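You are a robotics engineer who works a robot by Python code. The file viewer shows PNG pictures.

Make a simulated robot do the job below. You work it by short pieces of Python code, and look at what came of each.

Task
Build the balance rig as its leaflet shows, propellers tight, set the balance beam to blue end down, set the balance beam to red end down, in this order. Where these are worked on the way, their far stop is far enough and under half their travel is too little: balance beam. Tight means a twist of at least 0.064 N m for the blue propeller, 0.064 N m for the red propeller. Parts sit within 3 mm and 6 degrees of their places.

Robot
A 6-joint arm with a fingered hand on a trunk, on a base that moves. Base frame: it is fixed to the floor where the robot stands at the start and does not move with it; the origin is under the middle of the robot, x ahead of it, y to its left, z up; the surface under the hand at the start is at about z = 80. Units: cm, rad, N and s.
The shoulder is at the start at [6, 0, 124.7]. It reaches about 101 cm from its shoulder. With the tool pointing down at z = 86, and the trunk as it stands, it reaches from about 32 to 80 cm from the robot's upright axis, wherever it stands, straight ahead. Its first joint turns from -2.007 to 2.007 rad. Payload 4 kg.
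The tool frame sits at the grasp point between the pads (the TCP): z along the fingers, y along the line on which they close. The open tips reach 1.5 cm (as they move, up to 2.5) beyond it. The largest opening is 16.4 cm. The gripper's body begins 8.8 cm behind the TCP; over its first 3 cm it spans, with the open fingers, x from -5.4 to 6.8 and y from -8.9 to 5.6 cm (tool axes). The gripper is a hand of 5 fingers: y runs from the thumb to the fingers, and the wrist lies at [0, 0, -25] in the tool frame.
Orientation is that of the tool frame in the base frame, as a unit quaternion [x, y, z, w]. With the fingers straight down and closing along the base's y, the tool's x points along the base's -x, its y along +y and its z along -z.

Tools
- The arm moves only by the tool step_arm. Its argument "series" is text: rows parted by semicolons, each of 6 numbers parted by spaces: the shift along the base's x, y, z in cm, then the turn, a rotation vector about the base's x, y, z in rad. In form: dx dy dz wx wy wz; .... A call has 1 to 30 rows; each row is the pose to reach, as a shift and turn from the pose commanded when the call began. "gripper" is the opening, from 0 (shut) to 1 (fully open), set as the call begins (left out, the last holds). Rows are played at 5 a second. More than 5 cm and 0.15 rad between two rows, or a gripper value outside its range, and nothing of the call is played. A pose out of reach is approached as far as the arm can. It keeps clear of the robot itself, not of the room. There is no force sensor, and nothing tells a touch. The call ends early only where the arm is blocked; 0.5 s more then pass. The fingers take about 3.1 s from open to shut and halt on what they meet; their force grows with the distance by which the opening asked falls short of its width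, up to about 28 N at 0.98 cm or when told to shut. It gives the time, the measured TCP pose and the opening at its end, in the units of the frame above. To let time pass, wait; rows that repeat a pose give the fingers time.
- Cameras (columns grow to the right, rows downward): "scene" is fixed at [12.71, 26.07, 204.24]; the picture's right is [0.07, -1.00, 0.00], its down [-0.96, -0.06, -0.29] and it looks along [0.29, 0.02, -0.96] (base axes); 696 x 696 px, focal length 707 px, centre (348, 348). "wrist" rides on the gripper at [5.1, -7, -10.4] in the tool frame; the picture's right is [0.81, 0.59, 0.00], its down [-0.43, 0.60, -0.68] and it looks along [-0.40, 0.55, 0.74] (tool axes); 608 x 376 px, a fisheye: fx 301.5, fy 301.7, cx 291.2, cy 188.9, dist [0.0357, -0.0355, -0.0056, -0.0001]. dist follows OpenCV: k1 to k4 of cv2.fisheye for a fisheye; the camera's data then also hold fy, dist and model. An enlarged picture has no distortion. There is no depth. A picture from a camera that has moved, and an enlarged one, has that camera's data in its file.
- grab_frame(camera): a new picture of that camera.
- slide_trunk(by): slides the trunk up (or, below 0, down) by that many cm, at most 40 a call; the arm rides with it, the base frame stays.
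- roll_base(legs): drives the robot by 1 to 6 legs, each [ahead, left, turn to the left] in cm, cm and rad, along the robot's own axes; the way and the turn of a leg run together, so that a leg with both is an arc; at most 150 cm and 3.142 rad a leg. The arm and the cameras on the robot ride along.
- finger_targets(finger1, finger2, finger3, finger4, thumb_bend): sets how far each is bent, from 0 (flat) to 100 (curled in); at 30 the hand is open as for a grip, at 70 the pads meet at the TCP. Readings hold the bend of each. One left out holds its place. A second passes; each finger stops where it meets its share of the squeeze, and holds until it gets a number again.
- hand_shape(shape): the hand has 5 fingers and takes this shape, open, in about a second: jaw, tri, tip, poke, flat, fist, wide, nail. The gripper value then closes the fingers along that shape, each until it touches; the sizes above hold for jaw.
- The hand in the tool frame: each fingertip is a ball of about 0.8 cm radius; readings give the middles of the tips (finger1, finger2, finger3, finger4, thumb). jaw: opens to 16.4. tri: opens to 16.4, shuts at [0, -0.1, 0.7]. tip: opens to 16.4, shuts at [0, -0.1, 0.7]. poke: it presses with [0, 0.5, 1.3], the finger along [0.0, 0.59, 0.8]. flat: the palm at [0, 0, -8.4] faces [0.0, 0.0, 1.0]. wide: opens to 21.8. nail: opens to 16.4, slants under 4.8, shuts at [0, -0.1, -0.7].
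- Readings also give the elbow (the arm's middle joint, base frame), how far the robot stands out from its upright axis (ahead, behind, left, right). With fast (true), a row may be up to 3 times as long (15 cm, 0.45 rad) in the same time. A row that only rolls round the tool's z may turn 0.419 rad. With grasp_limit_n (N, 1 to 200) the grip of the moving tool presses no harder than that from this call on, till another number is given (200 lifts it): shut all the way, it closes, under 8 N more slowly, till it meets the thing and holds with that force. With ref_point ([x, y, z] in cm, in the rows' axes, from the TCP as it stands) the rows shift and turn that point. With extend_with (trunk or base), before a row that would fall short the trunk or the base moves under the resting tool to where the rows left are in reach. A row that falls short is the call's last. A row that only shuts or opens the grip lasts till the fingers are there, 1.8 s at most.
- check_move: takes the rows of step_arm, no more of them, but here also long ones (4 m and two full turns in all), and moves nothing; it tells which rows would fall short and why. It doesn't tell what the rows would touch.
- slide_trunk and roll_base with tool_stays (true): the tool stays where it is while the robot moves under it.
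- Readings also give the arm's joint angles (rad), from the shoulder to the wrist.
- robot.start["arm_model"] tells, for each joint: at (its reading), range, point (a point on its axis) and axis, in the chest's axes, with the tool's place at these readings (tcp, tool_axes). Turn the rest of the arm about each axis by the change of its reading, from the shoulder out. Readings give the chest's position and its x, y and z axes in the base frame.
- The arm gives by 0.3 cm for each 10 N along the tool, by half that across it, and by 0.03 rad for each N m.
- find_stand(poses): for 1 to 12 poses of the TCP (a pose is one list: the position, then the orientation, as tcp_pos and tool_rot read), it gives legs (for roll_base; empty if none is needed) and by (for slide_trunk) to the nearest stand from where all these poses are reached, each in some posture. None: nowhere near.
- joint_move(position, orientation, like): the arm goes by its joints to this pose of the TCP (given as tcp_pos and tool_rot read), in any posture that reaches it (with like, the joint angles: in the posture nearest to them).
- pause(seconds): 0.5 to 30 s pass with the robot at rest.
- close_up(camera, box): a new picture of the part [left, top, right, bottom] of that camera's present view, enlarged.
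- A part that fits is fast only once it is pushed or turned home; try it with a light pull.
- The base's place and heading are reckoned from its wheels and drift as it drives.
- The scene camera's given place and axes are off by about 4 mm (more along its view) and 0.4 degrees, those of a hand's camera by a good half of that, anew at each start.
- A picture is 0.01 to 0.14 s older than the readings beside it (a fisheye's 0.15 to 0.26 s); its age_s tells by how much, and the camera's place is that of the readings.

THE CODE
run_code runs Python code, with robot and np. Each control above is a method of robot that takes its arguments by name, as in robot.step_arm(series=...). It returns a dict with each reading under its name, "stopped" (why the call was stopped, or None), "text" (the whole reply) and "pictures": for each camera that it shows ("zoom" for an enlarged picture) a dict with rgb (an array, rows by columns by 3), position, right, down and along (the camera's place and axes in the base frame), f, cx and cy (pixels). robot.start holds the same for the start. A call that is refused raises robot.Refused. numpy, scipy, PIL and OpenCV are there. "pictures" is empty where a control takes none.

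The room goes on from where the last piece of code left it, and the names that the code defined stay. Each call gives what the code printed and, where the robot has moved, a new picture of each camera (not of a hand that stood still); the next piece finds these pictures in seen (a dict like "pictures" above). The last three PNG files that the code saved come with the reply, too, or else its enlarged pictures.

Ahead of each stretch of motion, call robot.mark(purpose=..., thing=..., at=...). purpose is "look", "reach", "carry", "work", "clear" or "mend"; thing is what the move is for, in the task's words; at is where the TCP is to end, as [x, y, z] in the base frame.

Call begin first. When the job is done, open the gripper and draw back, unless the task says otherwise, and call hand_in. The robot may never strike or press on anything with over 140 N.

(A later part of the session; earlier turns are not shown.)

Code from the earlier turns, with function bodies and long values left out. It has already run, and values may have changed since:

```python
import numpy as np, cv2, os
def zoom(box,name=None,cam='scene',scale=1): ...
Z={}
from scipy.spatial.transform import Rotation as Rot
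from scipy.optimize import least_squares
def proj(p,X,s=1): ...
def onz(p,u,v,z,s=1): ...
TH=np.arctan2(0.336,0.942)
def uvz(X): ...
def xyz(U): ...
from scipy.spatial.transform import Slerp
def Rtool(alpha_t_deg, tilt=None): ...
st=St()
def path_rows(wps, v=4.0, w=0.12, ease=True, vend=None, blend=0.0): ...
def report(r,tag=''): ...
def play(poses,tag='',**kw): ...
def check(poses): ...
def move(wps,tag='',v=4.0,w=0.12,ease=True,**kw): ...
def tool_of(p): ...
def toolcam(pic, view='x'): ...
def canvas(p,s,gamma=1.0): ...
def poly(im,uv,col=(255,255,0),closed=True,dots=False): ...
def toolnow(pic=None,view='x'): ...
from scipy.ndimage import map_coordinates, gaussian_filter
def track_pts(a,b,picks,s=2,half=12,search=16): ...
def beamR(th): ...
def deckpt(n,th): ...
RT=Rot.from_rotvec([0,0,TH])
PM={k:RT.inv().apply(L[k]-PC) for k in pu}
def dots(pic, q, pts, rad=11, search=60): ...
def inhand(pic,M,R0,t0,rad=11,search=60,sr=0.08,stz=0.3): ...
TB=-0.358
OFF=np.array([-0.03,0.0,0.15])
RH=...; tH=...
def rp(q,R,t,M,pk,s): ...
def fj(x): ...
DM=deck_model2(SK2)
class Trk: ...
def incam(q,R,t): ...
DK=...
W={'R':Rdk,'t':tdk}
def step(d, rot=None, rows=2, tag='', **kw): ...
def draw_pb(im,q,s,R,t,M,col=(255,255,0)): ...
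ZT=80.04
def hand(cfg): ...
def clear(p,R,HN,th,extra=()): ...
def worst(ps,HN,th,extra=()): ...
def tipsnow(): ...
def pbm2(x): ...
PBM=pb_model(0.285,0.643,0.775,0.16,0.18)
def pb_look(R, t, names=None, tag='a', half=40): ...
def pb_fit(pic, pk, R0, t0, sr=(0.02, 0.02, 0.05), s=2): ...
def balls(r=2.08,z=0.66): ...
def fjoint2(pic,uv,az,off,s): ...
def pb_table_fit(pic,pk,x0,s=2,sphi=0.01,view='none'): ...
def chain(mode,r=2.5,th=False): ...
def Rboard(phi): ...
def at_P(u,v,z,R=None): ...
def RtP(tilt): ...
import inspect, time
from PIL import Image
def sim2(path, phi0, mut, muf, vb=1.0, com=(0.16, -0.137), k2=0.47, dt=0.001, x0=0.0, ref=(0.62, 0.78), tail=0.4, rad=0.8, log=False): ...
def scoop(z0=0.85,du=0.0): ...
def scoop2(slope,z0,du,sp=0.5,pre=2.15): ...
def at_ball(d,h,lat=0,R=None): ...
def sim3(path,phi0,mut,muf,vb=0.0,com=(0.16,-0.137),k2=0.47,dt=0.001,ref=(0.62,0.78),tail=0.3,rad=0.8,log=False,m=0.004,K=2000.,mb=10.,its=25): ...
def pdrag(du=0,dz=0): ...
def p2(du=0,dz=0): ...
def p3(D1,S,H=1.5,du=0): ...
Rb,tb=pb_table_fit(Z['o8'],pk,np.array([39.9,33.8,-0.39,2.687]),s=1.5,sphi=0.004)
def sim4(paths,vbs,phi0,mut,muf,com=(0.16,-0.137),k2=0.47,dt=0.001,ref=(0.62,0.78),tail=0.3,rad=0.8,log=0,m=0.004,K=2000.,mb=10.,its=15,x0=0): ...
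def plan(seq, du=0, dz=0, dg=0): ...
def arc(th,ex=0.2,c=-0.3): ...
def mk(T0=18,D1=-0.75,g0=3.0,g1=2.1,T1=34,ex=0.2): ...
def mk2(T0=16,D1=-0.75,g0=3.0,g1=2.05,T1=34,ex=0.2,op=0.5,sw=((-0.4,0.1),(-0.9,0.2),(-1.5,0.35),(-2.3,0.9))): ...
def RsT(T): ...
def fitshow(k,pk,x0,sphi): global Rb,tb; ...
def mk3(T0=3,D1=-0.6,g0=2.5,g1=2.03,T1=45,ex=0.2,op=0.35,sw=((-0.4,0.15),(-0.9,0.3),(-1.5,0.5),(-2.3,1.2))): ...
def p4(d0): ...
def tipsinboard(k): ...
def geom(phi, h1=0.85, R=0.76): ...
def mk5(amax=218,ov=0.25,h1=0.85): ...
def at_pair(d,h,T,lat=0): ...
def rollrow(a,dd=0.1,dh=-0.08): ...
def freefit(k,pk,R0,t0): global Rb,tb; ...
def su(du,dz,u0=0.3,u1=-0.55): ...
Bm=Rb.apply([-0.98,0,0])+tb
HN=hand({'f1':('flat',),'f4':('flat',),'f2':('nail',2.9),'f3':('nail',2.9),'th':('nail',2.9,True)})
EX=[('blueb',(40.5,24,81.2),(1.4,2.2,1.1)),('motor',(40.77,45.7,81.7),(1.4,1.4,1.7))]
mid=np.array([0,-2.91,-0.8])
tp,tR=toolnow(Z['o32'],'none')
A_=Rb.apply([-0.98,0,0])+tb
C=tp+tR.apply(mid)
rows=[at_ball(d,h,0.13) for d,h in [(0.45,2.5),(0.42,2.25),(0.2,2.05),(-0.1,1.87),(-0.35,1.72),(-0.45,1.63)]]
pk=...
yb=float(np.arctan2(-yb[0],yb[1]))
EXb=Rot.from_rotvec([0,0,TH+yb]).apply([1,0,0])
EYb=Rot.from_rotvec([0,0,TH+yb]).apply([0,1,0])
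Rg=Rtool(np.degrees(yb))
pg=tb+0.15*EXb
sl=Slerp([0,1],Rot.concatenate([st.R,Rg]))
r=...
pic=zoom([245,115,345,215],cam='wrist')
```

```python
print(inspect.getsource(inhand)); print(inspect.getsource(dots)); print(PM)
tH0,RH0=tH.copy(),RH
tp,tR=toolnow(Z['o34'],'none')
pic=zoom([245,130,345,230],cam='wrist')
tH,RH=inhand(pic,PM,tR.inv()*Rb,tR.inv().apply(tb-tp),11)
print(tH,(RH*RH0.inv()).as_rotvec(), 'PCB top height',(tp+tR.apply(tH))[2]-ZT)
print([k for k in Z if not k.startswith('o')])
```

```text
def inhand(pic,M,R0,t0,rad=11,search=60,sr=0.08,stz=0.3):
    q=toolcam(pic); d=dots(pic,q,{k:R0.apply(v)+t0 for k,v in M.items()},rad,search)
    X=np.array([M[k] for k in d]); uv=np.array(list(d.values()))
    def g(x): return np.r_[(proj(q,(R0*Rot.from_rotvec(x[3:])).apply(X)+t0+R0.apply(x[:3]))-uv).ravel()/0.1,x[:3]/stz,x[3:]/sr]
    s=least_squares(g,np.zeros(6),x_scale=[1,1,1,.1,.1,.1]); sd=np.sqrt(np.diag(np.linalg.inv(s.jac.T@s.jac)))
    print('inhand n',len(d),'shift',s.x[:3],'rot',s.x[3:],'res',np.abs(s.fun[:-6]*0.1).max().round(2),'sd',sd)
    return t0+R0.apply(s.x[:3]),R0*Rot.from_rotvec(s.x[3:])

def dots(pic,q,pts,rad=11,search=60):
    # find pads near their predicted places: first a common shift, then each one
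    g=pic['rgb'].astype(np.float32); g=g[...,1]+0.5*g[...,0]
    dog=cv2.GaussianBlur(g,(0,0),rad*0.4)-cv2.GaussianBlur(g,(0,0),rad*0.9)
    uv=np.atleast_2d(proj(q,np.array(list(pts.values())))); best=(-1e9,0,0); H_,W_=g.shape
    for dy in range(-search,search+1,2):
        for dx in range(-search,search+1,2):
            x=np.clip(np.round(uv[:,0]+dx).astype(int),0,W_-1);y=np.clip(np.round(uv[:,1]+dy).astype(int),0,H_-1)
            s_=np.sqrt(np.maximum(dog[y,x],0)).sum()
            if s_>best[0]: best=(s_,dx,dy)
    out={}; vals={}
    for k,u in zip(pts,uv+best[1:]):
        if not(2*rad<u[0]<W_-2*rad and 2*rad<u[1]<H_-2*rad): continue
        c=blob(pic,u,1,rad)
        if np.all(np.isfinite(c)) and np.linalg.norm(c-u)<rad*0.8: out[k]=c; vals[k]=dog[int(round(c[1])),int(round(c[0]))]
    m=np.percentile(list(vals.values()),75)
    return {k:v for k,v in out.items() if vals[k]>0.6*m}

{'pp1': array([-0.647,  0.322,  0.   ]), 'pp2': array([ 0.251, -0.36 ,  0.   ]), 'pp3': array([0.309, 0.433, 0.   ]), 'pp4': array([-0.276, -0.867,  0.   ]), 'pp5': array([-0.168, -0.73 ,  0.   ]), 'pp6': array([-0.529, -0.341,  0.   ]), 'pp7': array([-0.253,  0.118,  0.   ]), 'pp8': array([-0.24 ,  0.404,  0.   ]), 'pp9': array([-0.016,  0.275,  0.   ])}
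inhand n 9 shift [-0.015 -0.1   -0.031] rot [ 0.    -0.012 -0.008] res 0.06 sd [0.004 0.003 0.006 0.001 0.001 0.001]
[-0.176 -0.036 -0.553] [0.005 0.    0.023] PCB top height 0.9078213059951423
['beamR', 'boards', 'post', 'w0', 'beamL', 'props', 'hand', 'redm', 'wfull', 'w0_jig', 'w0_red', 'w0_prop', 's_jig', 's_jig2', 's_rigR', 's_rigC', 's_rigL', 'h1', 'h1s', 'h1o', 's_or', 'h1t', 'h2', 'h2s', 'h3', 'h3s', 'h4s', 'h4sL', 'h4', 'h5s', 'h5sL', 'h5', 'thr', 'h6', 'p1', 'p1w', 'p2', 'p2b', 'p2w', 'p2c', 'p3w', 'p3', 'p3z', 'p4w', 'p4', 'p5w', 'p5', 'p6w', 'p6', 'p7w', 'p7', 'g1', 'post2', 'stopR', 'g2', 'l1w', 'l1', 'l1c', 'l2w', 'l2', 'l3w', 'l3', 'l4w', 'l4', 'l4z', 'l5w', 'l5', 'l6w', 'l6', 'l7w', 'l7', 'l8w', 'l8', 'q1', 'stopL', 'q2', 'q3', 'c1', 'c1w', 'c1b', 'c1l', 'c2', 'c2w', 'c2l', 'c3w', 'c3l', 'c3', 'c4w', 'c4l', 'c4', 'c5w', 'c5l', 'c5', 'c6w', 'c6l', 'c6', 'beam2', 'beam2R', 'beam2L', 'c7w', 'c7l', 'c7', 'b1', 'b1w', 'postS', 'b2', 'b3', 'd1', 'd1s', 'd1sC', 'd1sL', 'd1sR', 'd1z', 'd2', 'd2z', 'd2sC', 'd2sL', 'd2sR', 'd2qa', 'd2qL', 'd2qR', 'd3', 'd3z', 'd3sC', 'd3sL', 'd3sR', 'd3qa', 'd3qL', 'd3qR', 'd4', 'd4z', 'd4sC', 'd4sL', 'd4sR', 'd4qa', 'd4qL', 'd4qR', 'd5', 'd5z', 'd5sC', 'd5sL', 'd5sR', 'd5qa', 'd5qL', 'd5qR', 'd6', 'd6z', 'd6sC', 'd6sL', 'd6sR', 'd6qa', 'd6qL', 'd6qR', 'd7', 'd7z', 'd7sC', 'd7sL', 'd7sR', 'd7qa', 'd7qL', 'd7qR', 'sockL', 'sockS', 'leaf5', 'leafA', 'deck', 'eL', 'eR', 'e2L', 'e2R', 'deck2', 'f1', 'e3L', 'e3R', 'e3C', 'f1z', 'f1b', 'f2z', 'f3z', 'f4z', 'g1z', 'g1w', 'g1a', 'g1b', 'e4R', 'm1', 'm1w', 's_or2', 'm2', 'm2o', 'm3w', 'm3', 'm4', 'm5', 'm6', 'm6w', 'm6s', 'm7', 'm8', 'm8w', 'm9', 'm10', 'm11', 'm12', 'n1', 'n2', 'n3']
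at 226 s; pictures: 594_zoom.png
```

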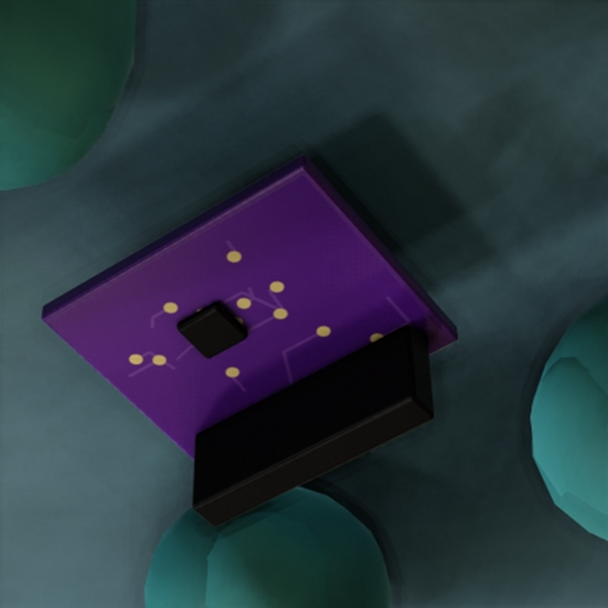

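```python
pc=st.p+[0,0,-0.14]-0.08*EYb
r=play([(pc,st.R)],'low')
r=play([(pc,st.R)],'close',gripper=0); print(r['fingertips'])
r=robot.finger_targets(finger1=0,finger4=0); report(r); print(r['fingertips'])
pic=zoom([245,130,345,230],cam='wrist'); Z['o35']=pic
Image.fromarray(canvas(pic,1.5,0.45)).save('a_raw.png')
tH,RH=inhand(pic,PM,RH0,np.array([0.0,-0.12,-1.2]),11,search=100)
tp,tR=toolnow(pic,'none'); print(tH,(RH*RH0.inv()).as_rotvec(), 'PCB top height',(tp+tR.apply(tH))[2]-ZT)
```

```text
low t 225.9 stopped None uvz [36.21  36.539 80.36 ] err(uvz) [-0.199 -0.008  0.285] rot err [-0.004  0.003 -0.   ] open 4.2
close t 227.8 stopped None uvz [36.232 36.658 80.41 ] err(uvz) [-0.178  0.112  0.335] rot err [-0.002  0.004 -0.   ] open 1.25
[[10.33, -3.25, -0.44], [0.59, 0.81, -1.15], [-0.66, 0.73, -1.18], [-10.19, -3.28, -0.06], [-0.01, -0.8, -1.34]]
 t 228.8 stopped None uvz [36.284 36.597 80.38 ] err(uvz) [-0.125  0.051  0.305] rot err [-0.     0.004 -0.   ] open 10.07
[[11.26, -3.6, -1.11], [0.6, 0.68, -1.01], [-0.66, 0.67, -1.0], [-10.65, -3.47, -0.48], [0.04, -0.75, -1.26]]
inhand n 2 shift [ 0.292 -0.321  0.399] rot [-0.001  0.006  0.002] res 0.0 sd [0.06  0.042 0.072 0.069 0.067 0.053]
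[-0.317  0.176 -1.599] [ 0.006 -0.001 -0.002] PCB top height 2.0420483991297687
at 229 s; pictures: scene, wrist, a_raw.png
```

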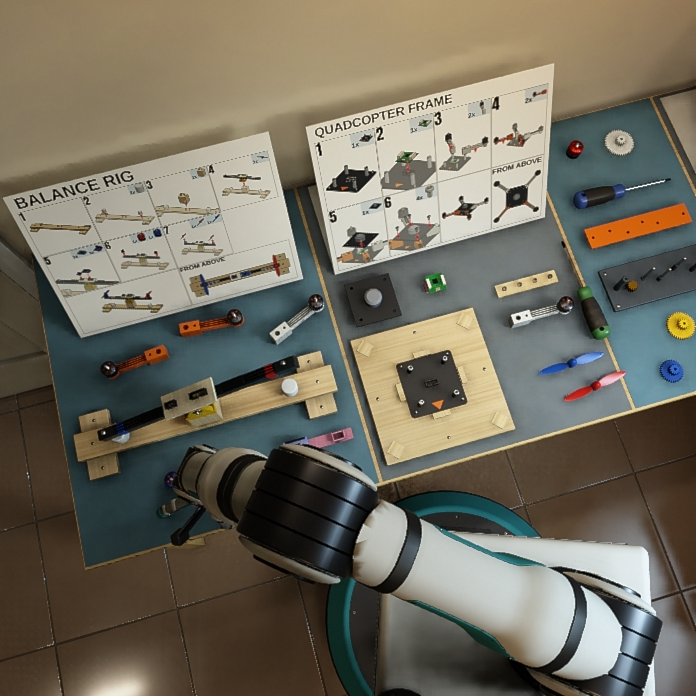

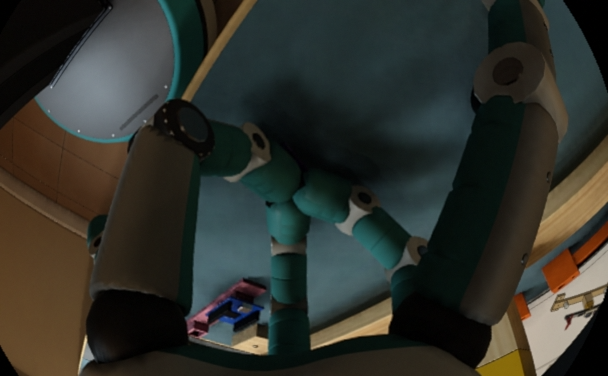

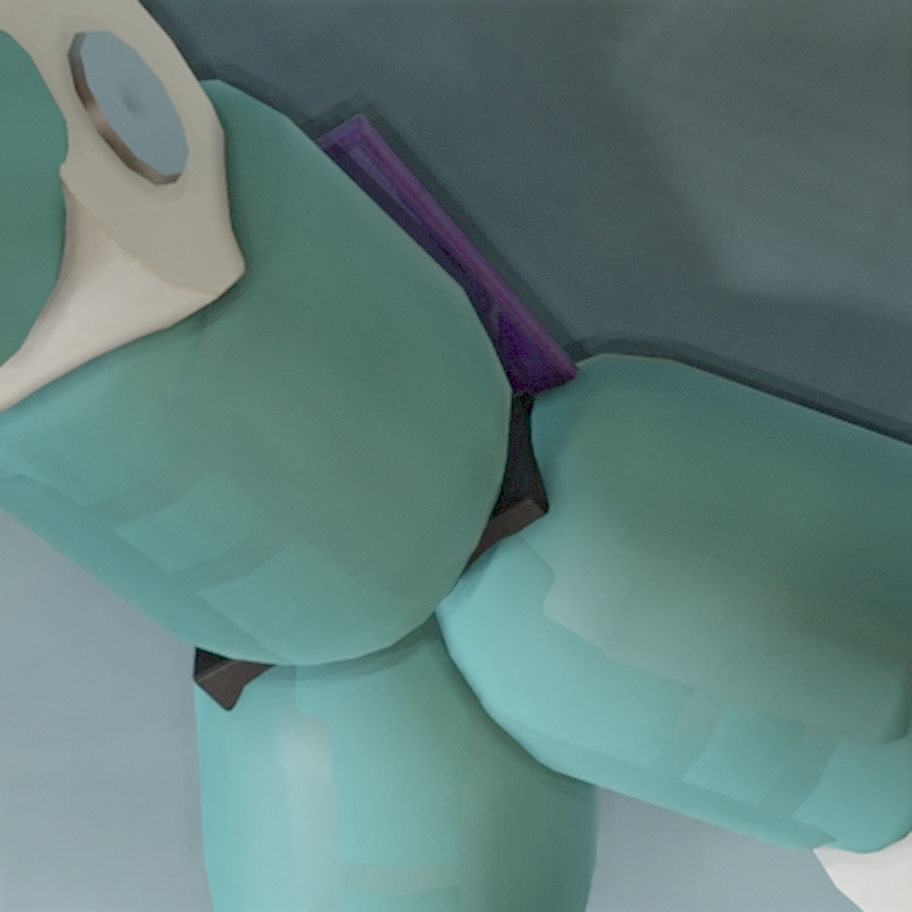

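```python
pk={'aL':(362,113),'AL':(357,127),'dL':(578,372),'DL':(574,379),'BL':(530,494),'CL':(549,512),'BR':(194,679),'CR':(230,711)}
freefit('o35',pk,Rb,tb); tipsinboard('o35'); print(uvz(tb))
```

```text
phi 354.3 y axis [ 0.04   0.994 -0.106] res 20.4
CL [-0.08  1.06  1.61]
CR [-0.16 -0.91  1.82]
dL [-0.07  1.14  0.65]
dR [-0.16 -1.19  0.9 ]
f1 in board [-3.34 11.21  1.38] h 1.54 dist plug [11.11] pcb [10.4]
f2 in board [1.46 0.8  0.66] h 1.45 dist plug [1.44] pcb [0.81]
f3 in board [ 1.52 -0.45  0.52] h 1.44 dist plug [1.41] pcb [0.75]
f4 in board [ -2.05 -10.49  -1.42] h 0.95 dist plug [10.01] pcb [9.46]
th in board [0.04 0.16 0.7 ] h 1.7 dist plug [0.86] pcb [0.7]
[35.349 36.725 81.072]
at 229 s; pictures: a.png
```

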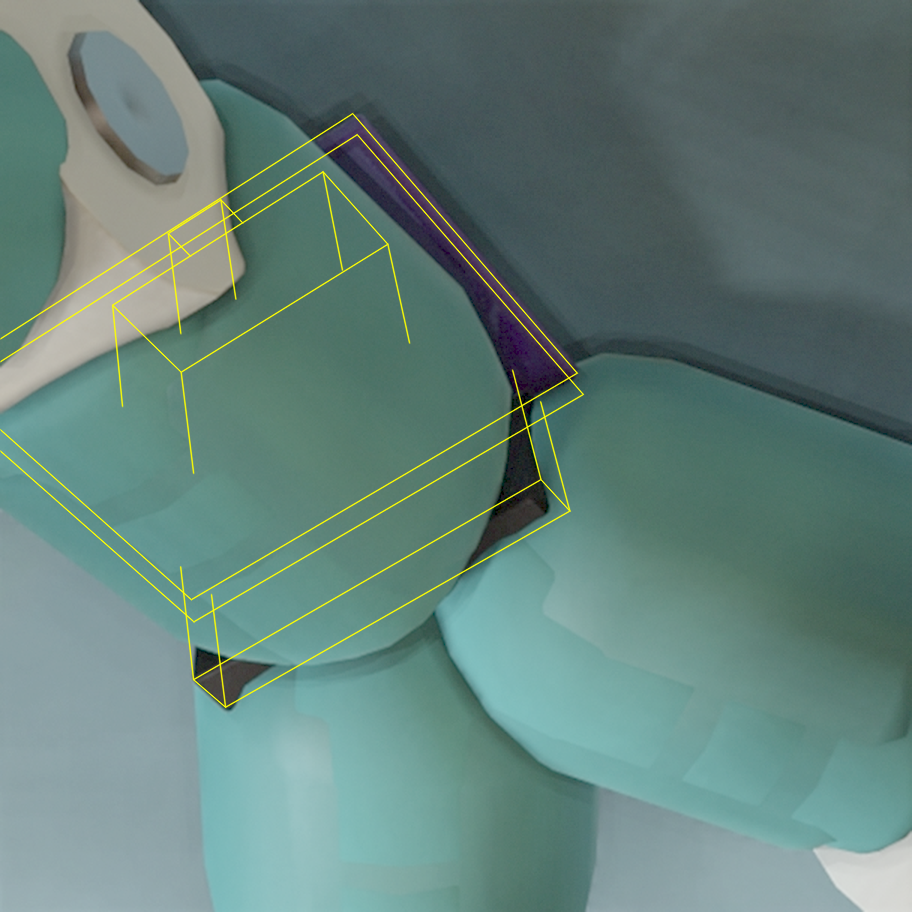

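```python
robot.mark(purpose='carry',thing='purple board',at=list(map(float,st.p+[0,0,0.5])))
r=play([(st.p+[0,0,0.45],st.R)],'lift'); print(r['fingertips'])
P_=[zoom([245,130,345,230],cam='wrist')]
for i in range(2):
    r=robot.pause(seconds=1.5); report(r); print(r['fingertips']); P_.append(zoom([245,130,345,230],cam='wrist'))
Z['o36']=P_[-1]
ims=[canvas(p,1.0,0.45) for p in [Z['o35']]+P_]
Image.fromarray(np.vstack([np.hstack(ims[:2]),np.hstack(ims[2:])])).save('a_raw.png')
for a,b in zip([Z['o35']]+P_[:-1],P_): print(track_pts(a,b,{'AL':(360,120),'BR':(215,685)},s=1.5,half=14,search=30))
```

```text
lift t 229.4 stopped None uvz [36.334 36.59  80.73 ] err(uvz) [-0.075  0.044  0.205] rot err [-0.     0.004 -0.   ] open 10.07
[[11.21, -3.62, -0.96], [0.6, 0.68, -1.01], [-0.66, 0.67, -1.0], [-10.65, -3.47, -0.48], [-0.04, -0.77, -1.26]]
 t 230.9 stopped None uvz [36.344 36.587 80.75 ] err(uvz) [-0.066  0.04   0.225] rot err [-0.004  0.003 -0.   ] open 10.07
[[11.21, -3.62, -0.96], [0.6, 0.68, -1.01], [-0.66, 0.67, -1.0], [-10.65, -3.47, -0.48], [-0.04, -0.77, -1.26]]
 t 232.4 stopped None uvz [36.344 36.587 80.75 ] err(uvz) [-0.066  0.04   0.225] rot err [-0.004  0.003 -0.   ] open 10.07
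[[11.21, -3.62, -0.96], [0.6, 0.68, -1.01], [-0.66, 0.67, -1.0], [-10.65, -3.47, -0.48], [-0.04, -0.77, -1.26]]
Traceback (most recent call last):
  File "code228", line 10, in <module>
    for a,b in zip([Z['o35']]+P_[:-1],P_): print(track_pts(a,b,{'AL':(360,120),'BR':(215,685)},s=1.5,half=14,search=30))
                                                 ~~~~~~~~~^^^^^^^^^^^^^^^^^^^^^^^^^^^^^^^^^^^^^^^^^^^^^^^^^^^^^^^^^^^^^
  File "code59", line 25, in track_pts
    u,v=int(round(u)),int(round(v)); h=half*s//2+6; T=A[v-h:v+h+1,u-h:u+h+1]; I=B[v-h-search:v+h+search+1,u-h-search:u+h+search+1]
                                                      ~^^^^^^^^^^^^^^^^^^^^^
TypeError: slice indices must be integers or None or have an __index__ method
at 232 s; pictures: scene, wrist, a_raw.png
```

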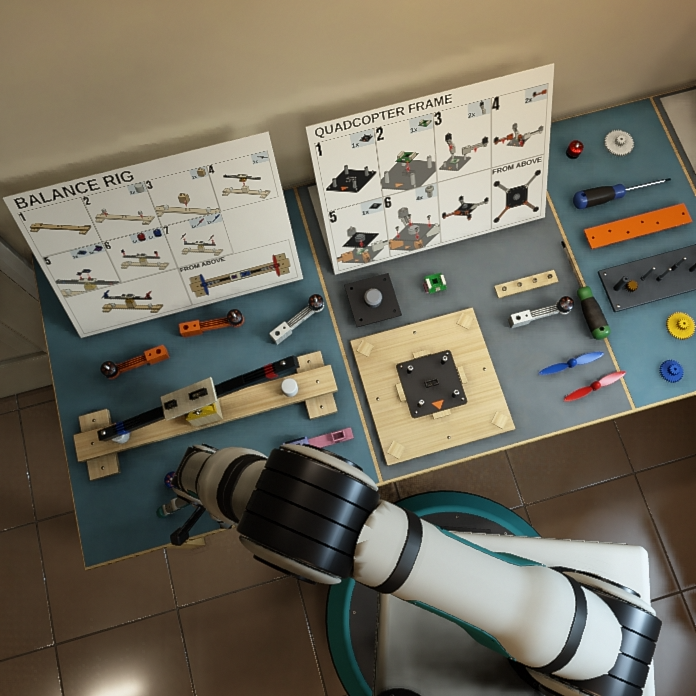

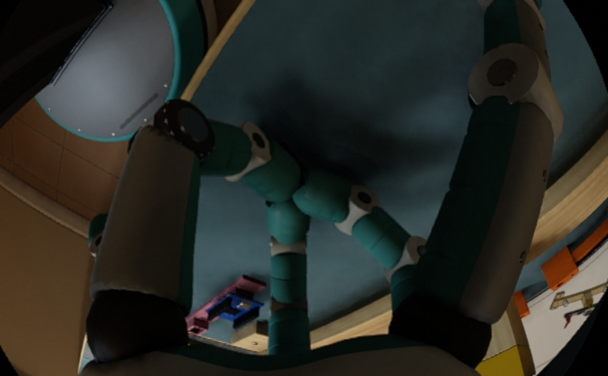

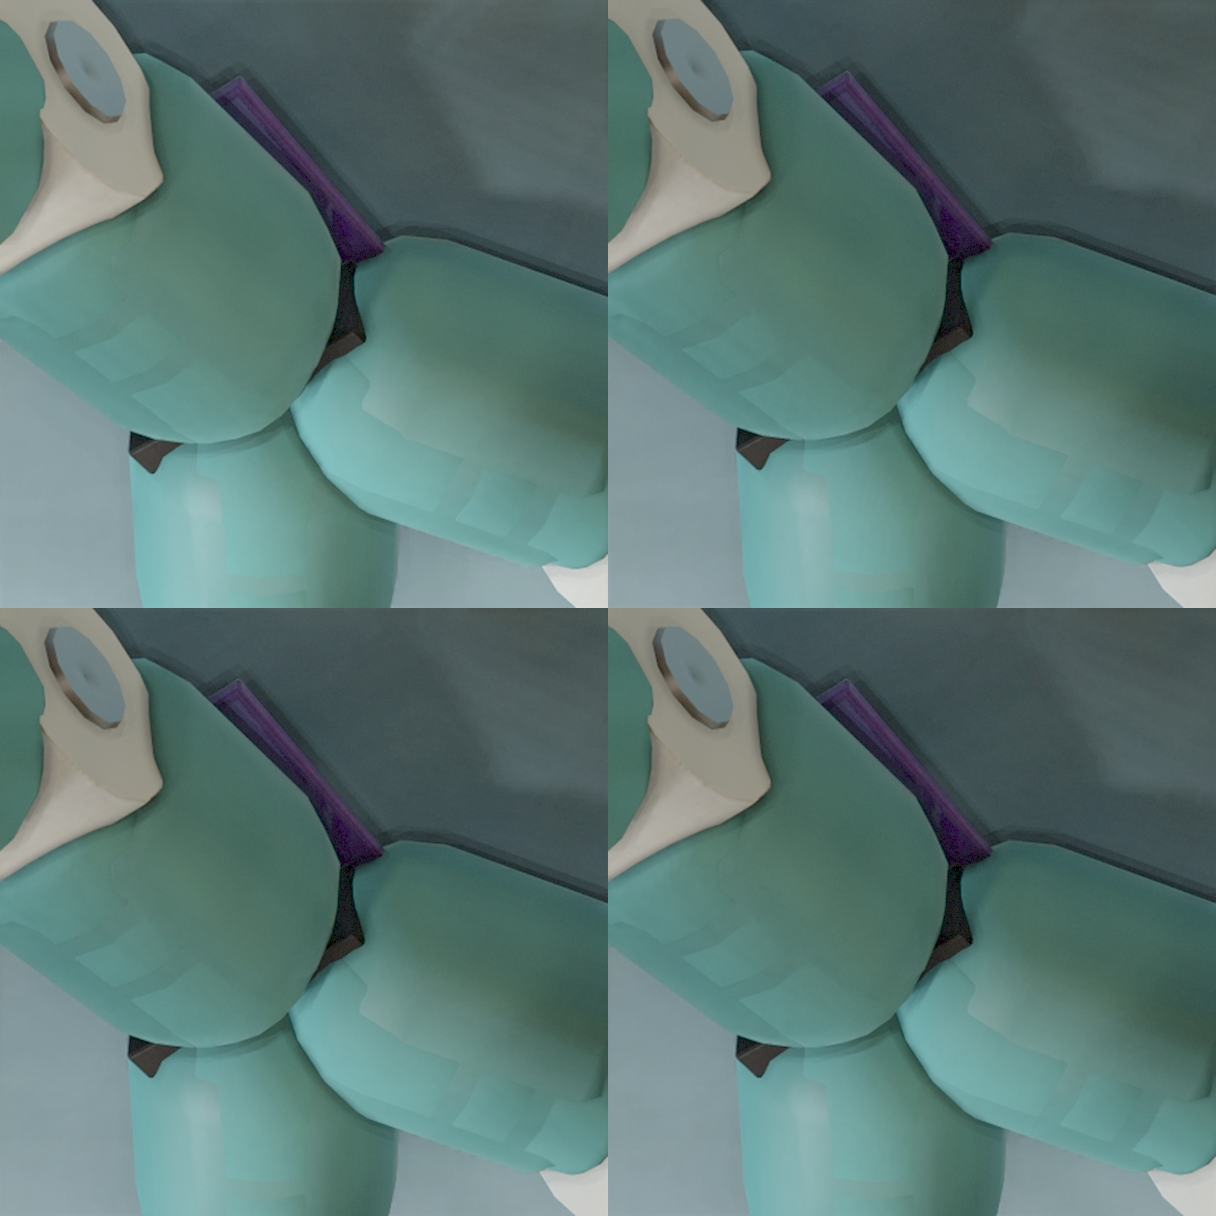

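```python
tR34,RR34=inhand(Z['o34'],PM,RH0,np.array([-0.17,-0.04,-0.55]),11)
def mont(pic,pts,half=45,k=5,gamma=0.4,q=None,R=None,t=None):
    im=canvas(pic,k,gamma)
    if q is not None: draw_pb(im,q,k,R,t,PBM)
    out=[]
    for u,v in pts:
        u,v=int(u*k),int(v*k); h=half*k; pad=np.pad(im,((h,h),(h,h),(0,0))); out.append(pad[v:v+2*h,u:u+2*h])
    return np.hstack(out)
q34=toolcam(Z['o34']); P34=[proj(q34,RR34.apply(PBM[n])+tR34) for n in('AL','DL','BL','BR')]
a=mont(Z['o34'],P34,38,4,q=q34,R=RR34,t=tR34); b=mont(Z['o36'],[(240,82),(375,250),(350,335),(145,450)],38,4)
Image.fromarray(np.vstack([a,b])).save('a.png'); print(P34)
```

```text
inhand n 9 shift [ 0.01  -0.013 -0.01 ] rot [-0.     0.005 -0.024] res 0.07 sd [0.004 0.004 0.006 0.001 0.001 0.001]
[array([304.737, 262.58 ]), array([454.975, 433.91 ]), array([414.078, 488.576]), array([192.512, 598.732])]
at 232 s; pictures: a.png
```

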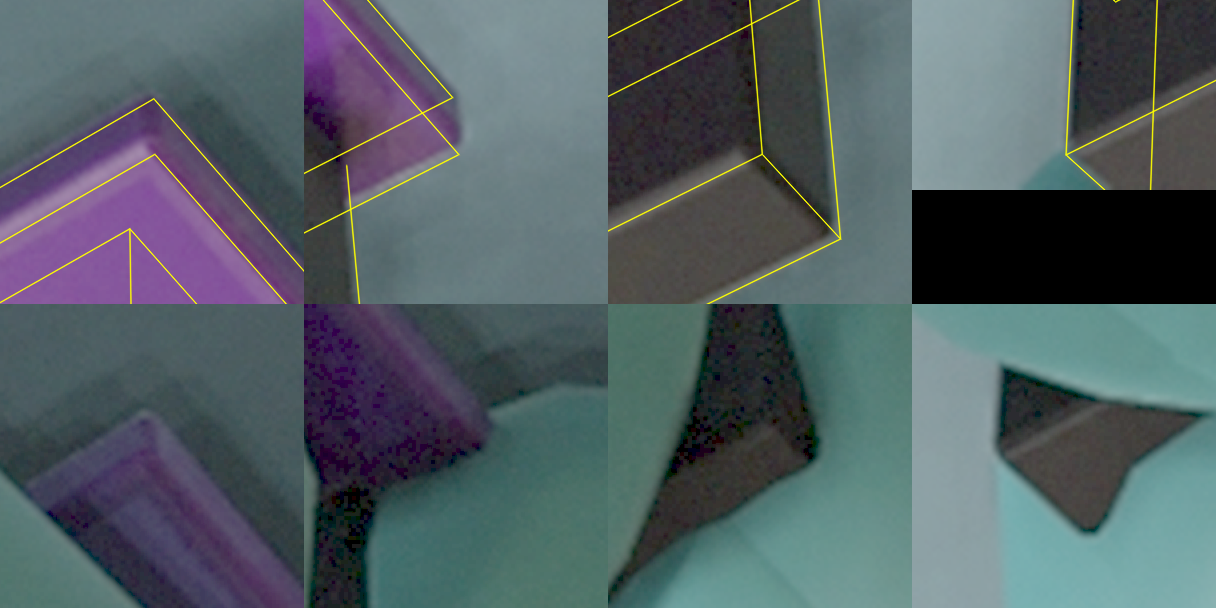

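```python
ref={'aL':((1066+151,898+97),-0.14),'AL':((1066+148,898+163),0.0),'dL':((1667+155,1583+106),-0.14),'DL':((1667+157,1583+146),-0.02),'BL':((1504+135,1802+148),0.76),'CL':((1504+227,1802+235),0.76),'BR':((618+162,2242+150),0.76)}
qb=incam(q34,RR34,tR34); AM={n:onz(qb,*uv,z,4) for n,(uv,z) in ref.items()}
AM['CR']=np.array([AM['CL'][0]-0.01,AM['BR'][1],0.77]); print({k:v.round(3) for k,v in AM.items()})
cur={'aL':(808+147,176+106),'AL':(808+148,176+161),'dL':(1348+188,848+109),'DL':(1348+184,848+139),'BL':(1248+164,1188+117),'BR':(428+85,1648+146),'CR':(428+180,1648+231)}
def amfit(pic,cur,R0,t0,s=4):
    q=toolcam(pic)
    def g(x): return rp(q,R0*Rot.from_rotvec(x[3:]),t0+R0.apply(x[:3]),AM,cur,s)/s
    r=least_squares(g,np.zeros(6),x_scale=[1,1,1,.1,.1,.1]); print('res',r.fun.round(1),'sd',np.sqrt(np.diag(np.linalg.inv(r.jac.T@r.jac))).round(3)); return t0+R0.apply(r.x[:3]),R0*Rot.from_rotvec(r.x[3:])
tH,RH=amfit(Z['o36'],cur,RR34,np.array([0,-0.7,-0.55])); print(tH,'rot vs level',(RR34.inv()*RH).as_rotvec())
for n,T_ in zip(('f1','f2','f3','f4','th'),st.last['fingertips']): print(n,RH.inv().apply(np.array(T_)-tH).round(2))
im=canvas(Z['o36'],1.5,0.45); draw_pb(im,toolcam(Z['o36']),1.5,RH,tH,PBM); Image.fromarray(im).save('a.png')
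print(W['t'],W['R'].as_rotvec(),uvz(W['t']),uvz(deckpt([0,0,0],TB)),(beamR(TB).inv()*W['R']).as_rotvec()); print([list(M) for p,M in DK.items])
```

```text
{'aL': array([-0.997,  1.182, -0.14 ]), 'AL': array([-0.97 ,  1.155,  0.   ]), 'dL': array([ 0.99 ,  1.182, -0.14 ]), 'DL': array([ 0.982,  1.181, -0.02 ]), 'BL': array([0.605, 0.961, 0.76 ]), 'CL': array([0.885, 0.978, 0.76 ]), 'BR': array([ 0.636, -0.983,  0.76 ]), 'CR': array([ 0.875, -0.983,  0.77 ])}
res [-2.6  0.6 -0.4  5.3 -0.2  0.6  4.   4.   5.9 -9.9 -1.1  2.  -5.5 -2.7] sd [0.019 0.014 0.028 0.005 0.006 0.003]
[-0.061 -1.072 -0.821] rot vs level [-0.108  0.177 -0.059]
f1 [-3.37 11.02  0.79]
f2 [1.64 0.73 0.57]
f3 [ 1.72 -0.52  0.43]
f4 [ -1.5  -10.6   -1.82]
th [ 0.22 -0.01  0.49]
[34.738 52.981 94.454] [-0.341 -0.061  0.346] [50.518 38.231 94.454] [50.478 38.305 94.351] [ 0.014 -0.003  0.005]
[['LFLb', 'LFL', 'LBLb', 'LBL', 'LBR', 'LnL', 'LnR', 'DBR'], ['DFL', 'DBL', 'SFLb', 'SBLb']]
at 232 s; pictures: a.png
```

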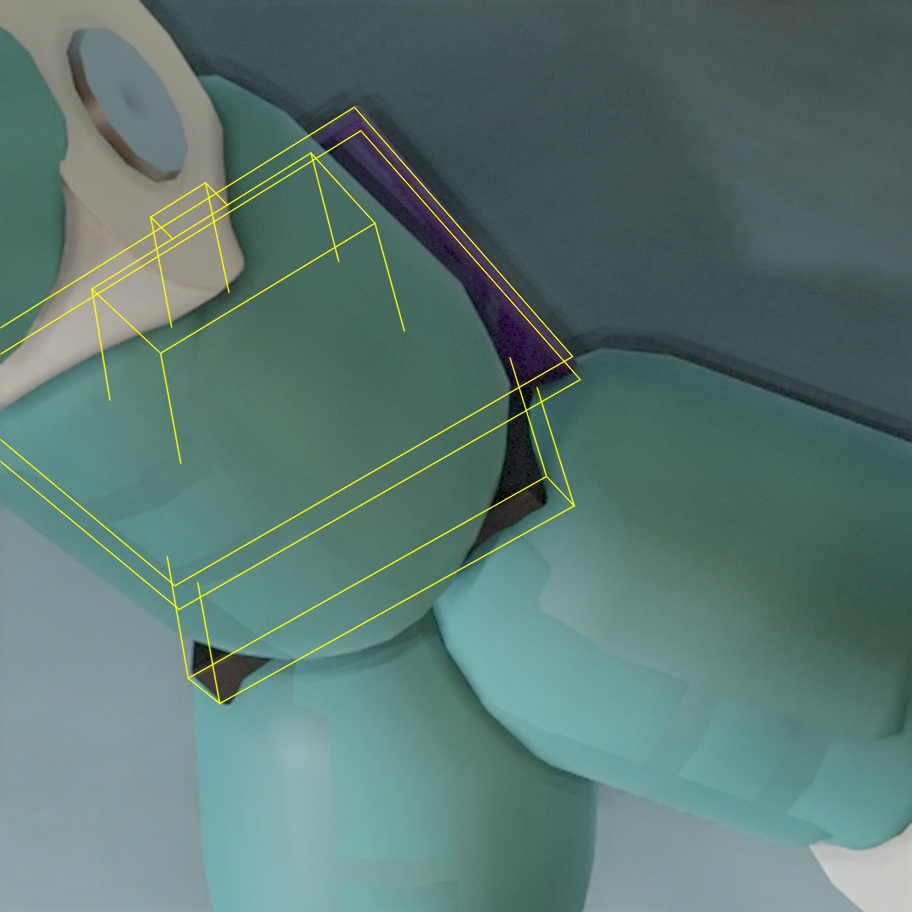

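```python
def edgepts(pic,a,b,n=8,half=5,ch='p'):
    g=pic['rgb'].astype(float); g=(g[...,1]/(g.sum(-1)+12)) if ch=='p' else np.sqrt(g[...,1]+2); g=gaussian_filter(g,0.9)
    a,b=np.array(a,float),np.array(b,float); d=(b-a)/np.linalg.norm(b-a); nr=np.array([-d[1],d[0]]); out=[]
    for t in np.linspace(0,1,n):
        s=np.arange(-half,half+0.01,0.1); pr=np.mean([map_coordinates(g,((a+(b-a)*t+d*k)[None]+s[:,None]*nr).T[::-1],order=1) for k in(-2,-1,0,1,2)],0)
        lo,hi=pr[:12].mean(),pr[-12:].mean(); f=np.clip((pr-lo)/(hi-lo),0,1); out.append(a+(b-a)*t+nr*(half-f.sum()*0.1))
    return np.array(out)
EDG={'L':('p',-0.14,[(314,258),(450,415)],[(247,78),(376,230)]),'A':('p',-0.14,[(295,253),(200,307)],[(232,74),(214,85)]),'Rv':('g',None,[(196,535),(195,590)],[(129,432),(128,444)])}
E34={k:edgepts(Z['o34'],*v[2],ch=v[0]) for k,v in EDG.items()}
LN={k:np.array([onz(qb,*E34[k][i],-0.14,1) for i in(0,-1)]) for k in('L','A')}; print(LN)
def amfit2(pic,cur,E,R0,t0,s=4):
    q=toolcam(pic)
    def g(x):
        R=R0*Rot.from_rotvec(x[3:]); t=t0+R0.apply(x[:3]); out=[rp(q,R,t,AM,cur,s)/s]
        for k,P in E.items():
            a,b=proj(q,R.apply(LN[k])+t); d=(b-a)/np.linalg.norm(b-a); out.append(((P-a)@np.array([-d[1],d[0]]))*1.0)
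        return np.concatenate(out)
    r=least_squares(g,np.zeros(6),x_scale=[1,1,1,.1,.1,.1]); print('res',r.fun.round(1),'sd',np.sqrt(np.diag(np.linalg.inv(r.jac.T@r.jac))).round(3)); return t0+R0.apply(r.x[:3]),R0*Rot.from_rotvec(r.x[3:])
cur2={k:v for k,v in cur.items() if k not in('dL','DL')}
E36={k:edgepts(Z['o36'],*EDG[k][3],n=8 if k=='L' else 3,ch='p') for k in('L','A')}
tH,RH=amfit2(Z['o36'],cur2,E36,RR34,np.array([0,-0.7,-0.55])); print(tH,'rot vs level',(RR34.inv()*RH).as_rotvec())
for n,T_ in zip(('f1','f2','f3','f4','th'),st.last['fingertips']): print(n,RH.inv().apply(np.array(T_)-tH).round(2))
im=canvas(Z['o36'],1.5,0.45); draw_pb(im,toolcam(Z['o36']),1.5,RH,tH,PBM); Image.fromarray(im).save('a.png')
tp,tR=toolnow(Z['o36'],'none'); print('plug tip heights',[round((tp+tR.apply(RH.apply(PBM[n])+tH))[2]-ZT,2) for n in('EL','ER','GL','GR')])
```

```text
{'L': array([[-0.889,  1.198, -0.14 ],
       [ 0.911,  1.181, -0.14 ]]), 'A': array([[-1.008,  1.11 , -0.14 ],
       [-1.003,  0.283, -0.14 ]])}
res [ 0.9  0.4 -0.7  3.  -0.8 -0.6  1.7  0.8 -1.4 -0.1  1.5 -0.   0.3  0.3  0.3  0.1  0.1 -0.5 -0.9 -0.2 -1.6] sd [0.021 0.013 0.027 0.009 0.016 0.006]
[-0.103 -0.867 -0.635] rot vs level [-0.011 -0.032  0.004]
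f1 [-2.78 11.3   0.51]
f2 [1.56 0.71 0.34]
f3 [ 1.55 -0.55  0.31]
f4 [ -2.57 -10.55  -0.18]
th [0.12 0.06 0.62]
plug tip heights [np.float64(0.35), np.float64(0.37), np.float64(0.34), np.float64(0.35)]
at 232 s; pictures: a.png
```

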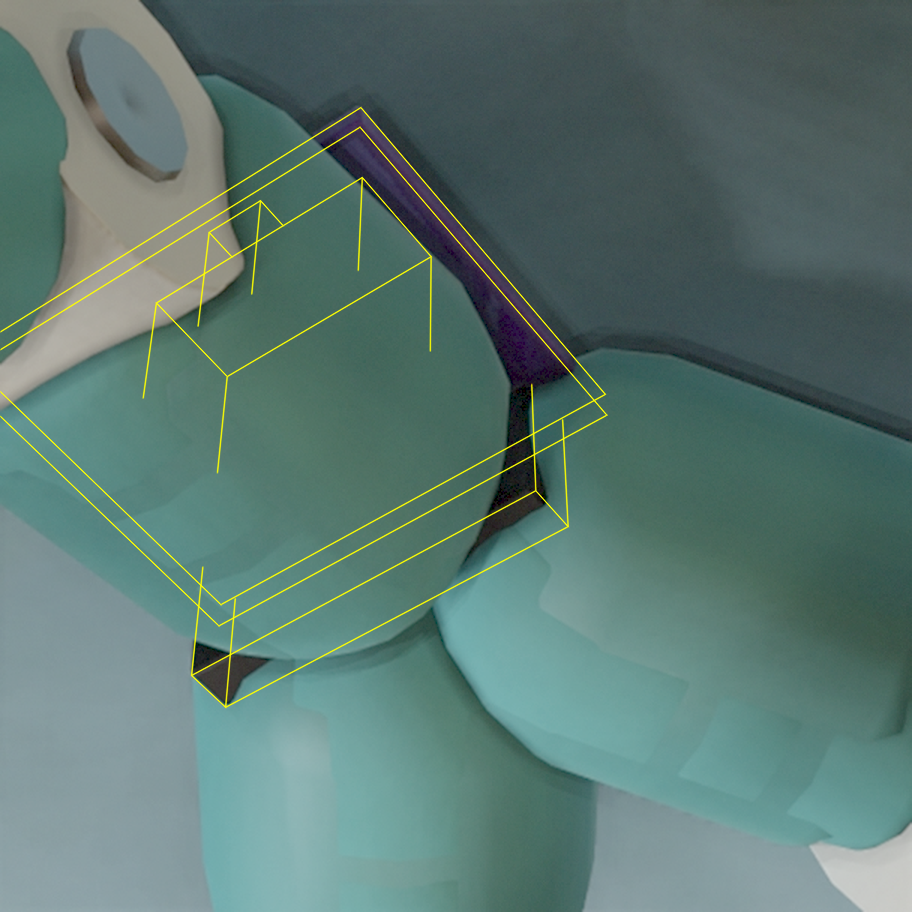

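```python
RHf,tHf=RH,tH
def amfit3(pic,cur,E,R0,t0,s=4,sr=0.015):
    q=toolcam(pic)
    def g(x):
        R=R0*Rot.from_rotvec(x[3:]); t=t0+R0.apply(x[:3]); out=[rp(q,R,t,AM,cur,s)/s,x[3:5]/sr]
        for k,P in E.items():
            a,b=proj(q,R.apply(LN[k])+t); d=(b-a)/np.linalg.norm(b-a); out.append(((P-a)@np.array([-d[1],d[0]]))*1.0)
        return np.concatenate(out)
    r=least_squares(g,np.zeros(6),x_scale=[1,1,1,.1,.1,.1]); return t0+R0.apply(r.x[:3]),R0*Rot.from_rotvec(r.x[3:])
tH,RH=amfit3(Z['o36'],cur2,E36,RR34,tHf); print(tH,(RR34.inv()*RH).as_rotvec())
VS=2.913
def overdeck(vc,h,du=0,dv=0): 
    Rt=W['R']*RH.inv(); return W['t']+W['R'].apply([du,vc+dv,h])-Rt.apply(tH)-xyz(OFF),Rt
HN1=hand({'f1':('flat',),'f4':('flat',),'f2':('nail',1.0),'f3':('nail',1.0),'th':('nail',0.8,True)})
ph_=overdeck(VS,2.6); sl=Slerp([0,1],Rot.concatenate([st.R,ph_[1]]))
wps=[(st.p+xyz([0.5,0.3,5]),sl(0.1)),(xyz([39.5,39.5,94]),sl(0.6)),(xyz([44,42,99]),sl(0.9)),(overdeck(VS,5.0,-1.0)[0],ph_[1]),ph_]
ps=path_rows(wps,3.0,0.1); print(len(ps),worst(ps,HN1,TB,EX)); print(check(ps[::2]+[ps[-1]]))
B_=[W['R'].inv().apply(p+R.apply(tH)-W['t']) for p,R in ps]; print(np.round(B_,1))
```

```text
[-0.095 -0.886 -0.655] [-0.012 -0.017  0.001]
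13 [(2.5, 'motor', 'f1'), (2.9, 'motor', 'f1'), (4.2, 'motor', 'f1'), (3.8, 'post', 'f2'), (3.7, 'deck', 'f2'), (4.5, 'deck', 'f3'), (4.7, 'deck', 'f3'), (5.3, 'deck', 'f3'), (5.3, 'sock', 'f3'), (4.1, 'sock', 'f3'), (3.3, 'sock', 'f3'), (1.8, 'sock', 'th'), (0.9, 'sock', 'th')]
every row is in reach
fingertips at the last pose, as now bent (base frame): [[27.2, 65.6, 92.6], [34.7, 57.7, 96.0], [35.1, 56.6, 96.4], [34.5, 46.2, 99.3], [33.5, 56.7, 96.4]]
[[-14.9   2.8 -11.9]
 [-14.7   2.2  -9.8]
 [-14.2   1.7  -7.2]
 [-13.4   1.6  -4.6]
 [-12.7   1.5  -2. ]
 [-11.9   1.3   0.7]
 [-10.2   1.6   2.8]
 [ -8.5   1.8   4.9]
 [ -6.4   2.1   6. ]
 [ -3.7   2.5   5.5]
 [ -1.1   2.9   4.9]
 [ -0.3   3.    3.3]
 [  0.    3.    2.5]]
at 232 s; pictures: scene, wrist
```

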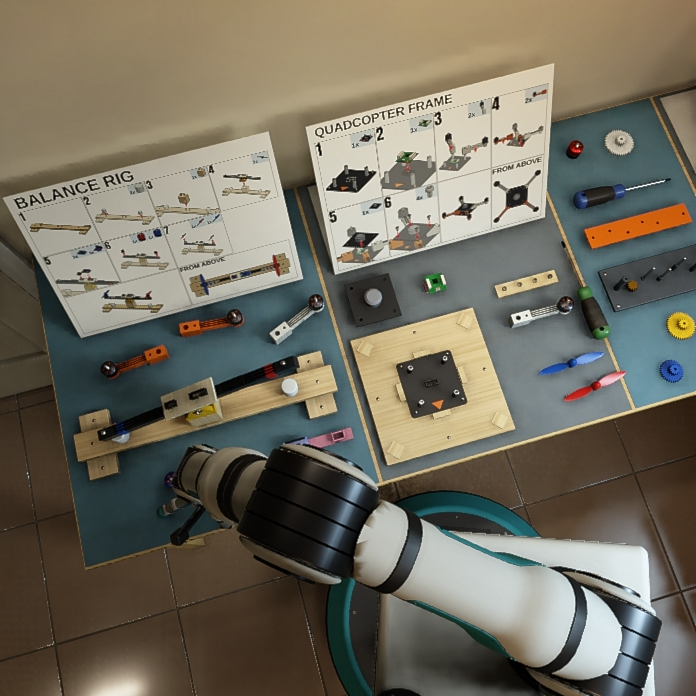

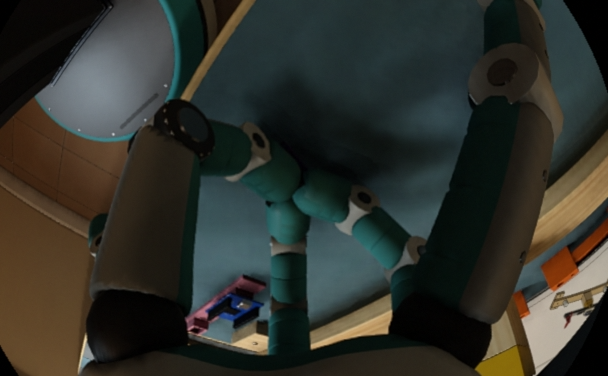

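```python
robot.mark(purpose='carry',thing='purple board',at=list(map(float,overdeck(VS,1.05)[0])))
r=play(ps,'carry'); print(r['fingertips'])
def patchshift(a,b,c,half=16,search=25):
    f=lambda p:np.sqrt(cv2.GaussianBlur(p['rgb'].astype(np.float32),(0,0),0.8)+2)
    A,B=f(a),f(b); u,v=c; T=A[v-half:v+half+1,u-half:u+half+1]; I=B[v-half-search:v+half+search+1,u-half-search:u+half+search+1]
    m=cv2.matchTemplate(I,T,cv2.TM_CCOEFF_NORMED); y,x=np.unravel_index(m.argmax(),m.shape)
    sub=lambda l,c_,r_:0.5*(l-r_)/(l-2*c_+r_)
    if 0<x<m.shape[1]-1 and 0<y<m.shape[0]-1: return np.array([x-search+sub(m[y,x-1],m[y,x],m[y,x+1]),y-search+sub(m[y-1,x],m[y,x],m[y+1,x])]).round(1),round(float(m.max()),2)
    return np.array([x-search,y-search]),0
def decklook(vc,tag='a'):
    pic=zoom([245,130,345,230],cam='wrist'); tp,tR=tool_of(pic)
    R,t=DK.look(tR.inv()*W['R'],tR.inv().apply(W['t']-tp))
    o=R.inv().apply(tH-t)-[0,vc,0]; a=(R.inv()*RH).as_rotvec()
    tl=-R.inv().apply(t); cm=W['R'].inv().apply(st.p-W['t'])
    print('BOARD off',o,'rot',a,'plug tip off',o[:2]+np.cross(a,[0,0,-0.935])[:2],'tool-cmd',tl-cm)
    return pic,o,a
pic,o,a=decklook(VS); print([patchshift(Z['o36'],pic,c,12) for c in((240,80),(353,328),(142,455))])
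ims=[canvas(pic,1.0,0.5)]
for p_ in DK.pics:
    im=canvas(p_,1.0,0.5); q=incam(toolcam(p_),DK.R,DK.t)
    for g_ in(['DBR','DFR','DFL','DBL'],['LBR','LFR','LFL','LBL'],['SBR','SFR','SFL','SBL']): poly(im,proj(q,np.array([DM[n] for n in g_],float),1))
    ims.append(im)
Image.fromarray(np.hstack(ims)).save('a.png')
```

```text
carry t 235.3 stopped None uvz [51.388 41.498 95.21 ] err(uvz) [-0.008 -0.236  0.105] rot err [-0.002  0.003  0.003] open 10.07
[[11.21, -3.62, -0.96], [0.6, 0.68, -1.01], [-0.66, 0.67, -1.0], [-10.65, -3.47, -0.48], [-0.02, -0.66, -1.21]]
trk {'LBLb': 34.7, 'LBL': 1.0, 'DFL': 3.7, 'DBL': 0.5, 'SFLb': 1.7, 'SBLb': 2.3} shift [-0.128 -0.044  0.05 ] rot [-0.004  0.007 -0.002]
BOARD off [ 0.092 -0.021  2.565] rot [ 0.002 -0.004  0.004] plug tip off [ 0.096 -0.019] tool-cmd [ 0.065 -0.067  0.11 ]
[(array([1.2, 1.7]), 0.77), (array([ 1.2, -0.4]), 0.89), (array([ 0.8, -1.6]), 0.98)]
at 235 s; pictures: scene, wrist, a.png
```

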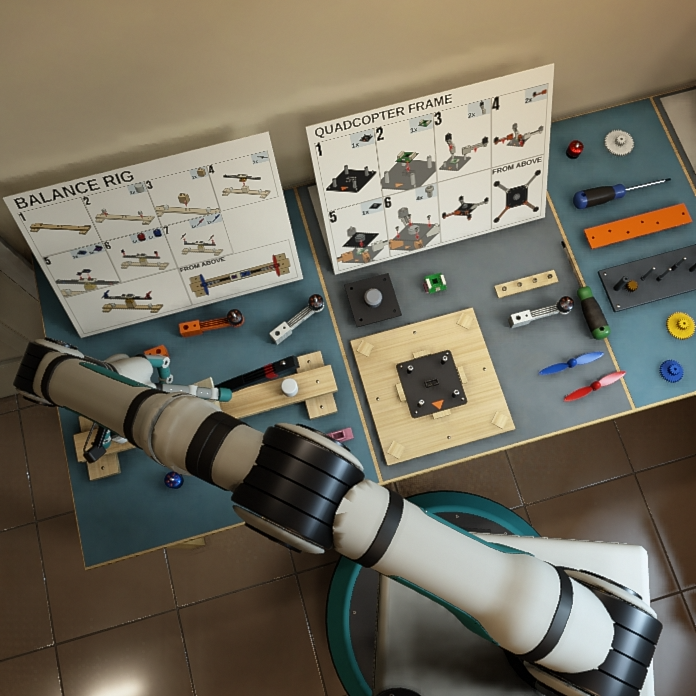

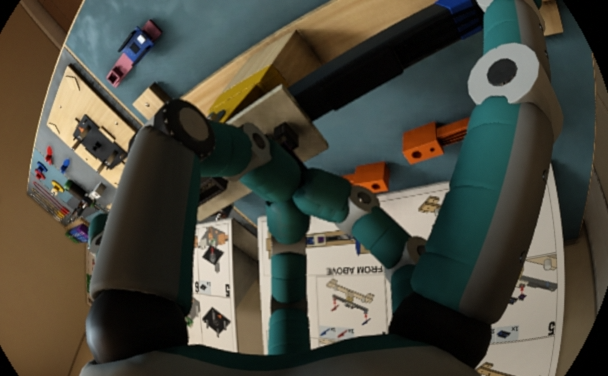

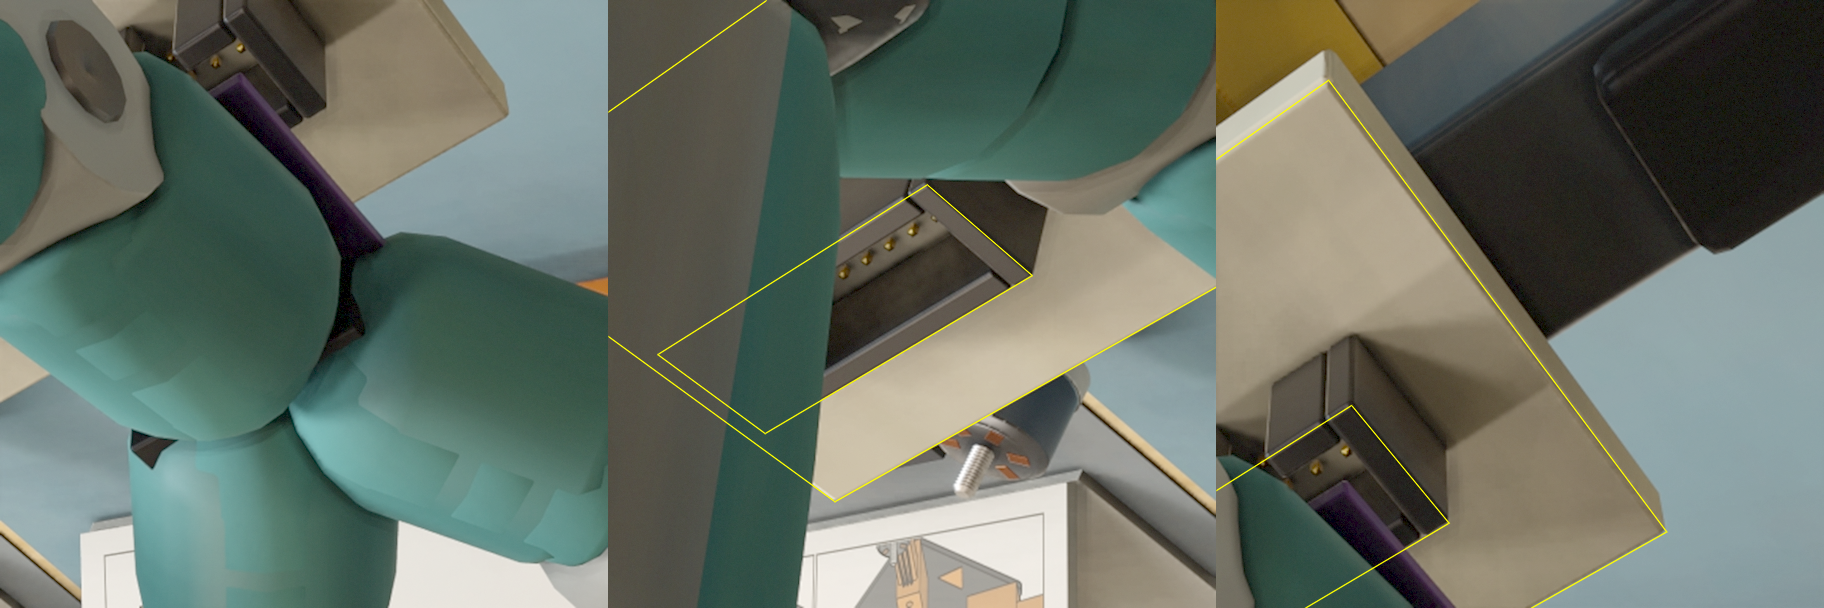

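```python
DKold=DK
DK=Trk([(DKold.pics[0],{n:np.array(DM[n],float) for n in('LBL','LFL','DBR')}),(DKold.pics[1],{n:np.array(DM[n],float) for n in('DFL','DBL','SFLb','SBLb','SFL','SBL')})],DKold.R,DKold.t)
def show(pic,name='a.png'):
    ims=[canvas(pic,1.0,0.5)]
    for p_ in DK.pics:
        im=canvas(p_,1.0,0.5); q=incam(toolcam(p_),DK.R,DK.t)
        for g_ in(['DBR','DFR','DFL','DBL'],['LBR','LFR','LFL','LBL'],['SBR','SFR','SFL','SBL']): poly(im,proj(q,np.array([DM[n] for n in g_],float),1))
        ims.append(im)
    Image.fromarray(np.hstack(ims)).save(name)
    print([patchshift(Z['o36'],pic,c,12) for c in((240,80),(353,328),(142,455))])
r=step([-0.1,0.02,-0.55],tag='near')
pic,o,a=decklook(VS); show(pic)
```

```text
near t 236.0 stopped None uvz [51.26  41.554 94.78 ] err(uvz) [-0.038 -0.012  0.2  ] rot err [-0.001  0.002  0.003] open 10.07
trk {'LBL': 0.3, 'DFL': 0.8, 'DBL': 0.5, 'SFLb': 0.6, 'SBLb': 0.8, 'SBL': 12.4} shift [ 0.038 -0.028 -0.084] rot [-0.005 -0.001 -0.001]
BOARD off [-0.05   0.037  2.19 ] rot [0.006 0.002 0.004] plug tip off [-0.052  0.042] tool-cmd [ 0.019 -0.026  0.28 ]
[(array([1.1, 1.9]), 0.8), (array([ 1.1, -0.4]), 0.88), (array([ 0.9, -1.6]), 0.98)]
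at 236 s; pictures: scene, wrist, a.png
```

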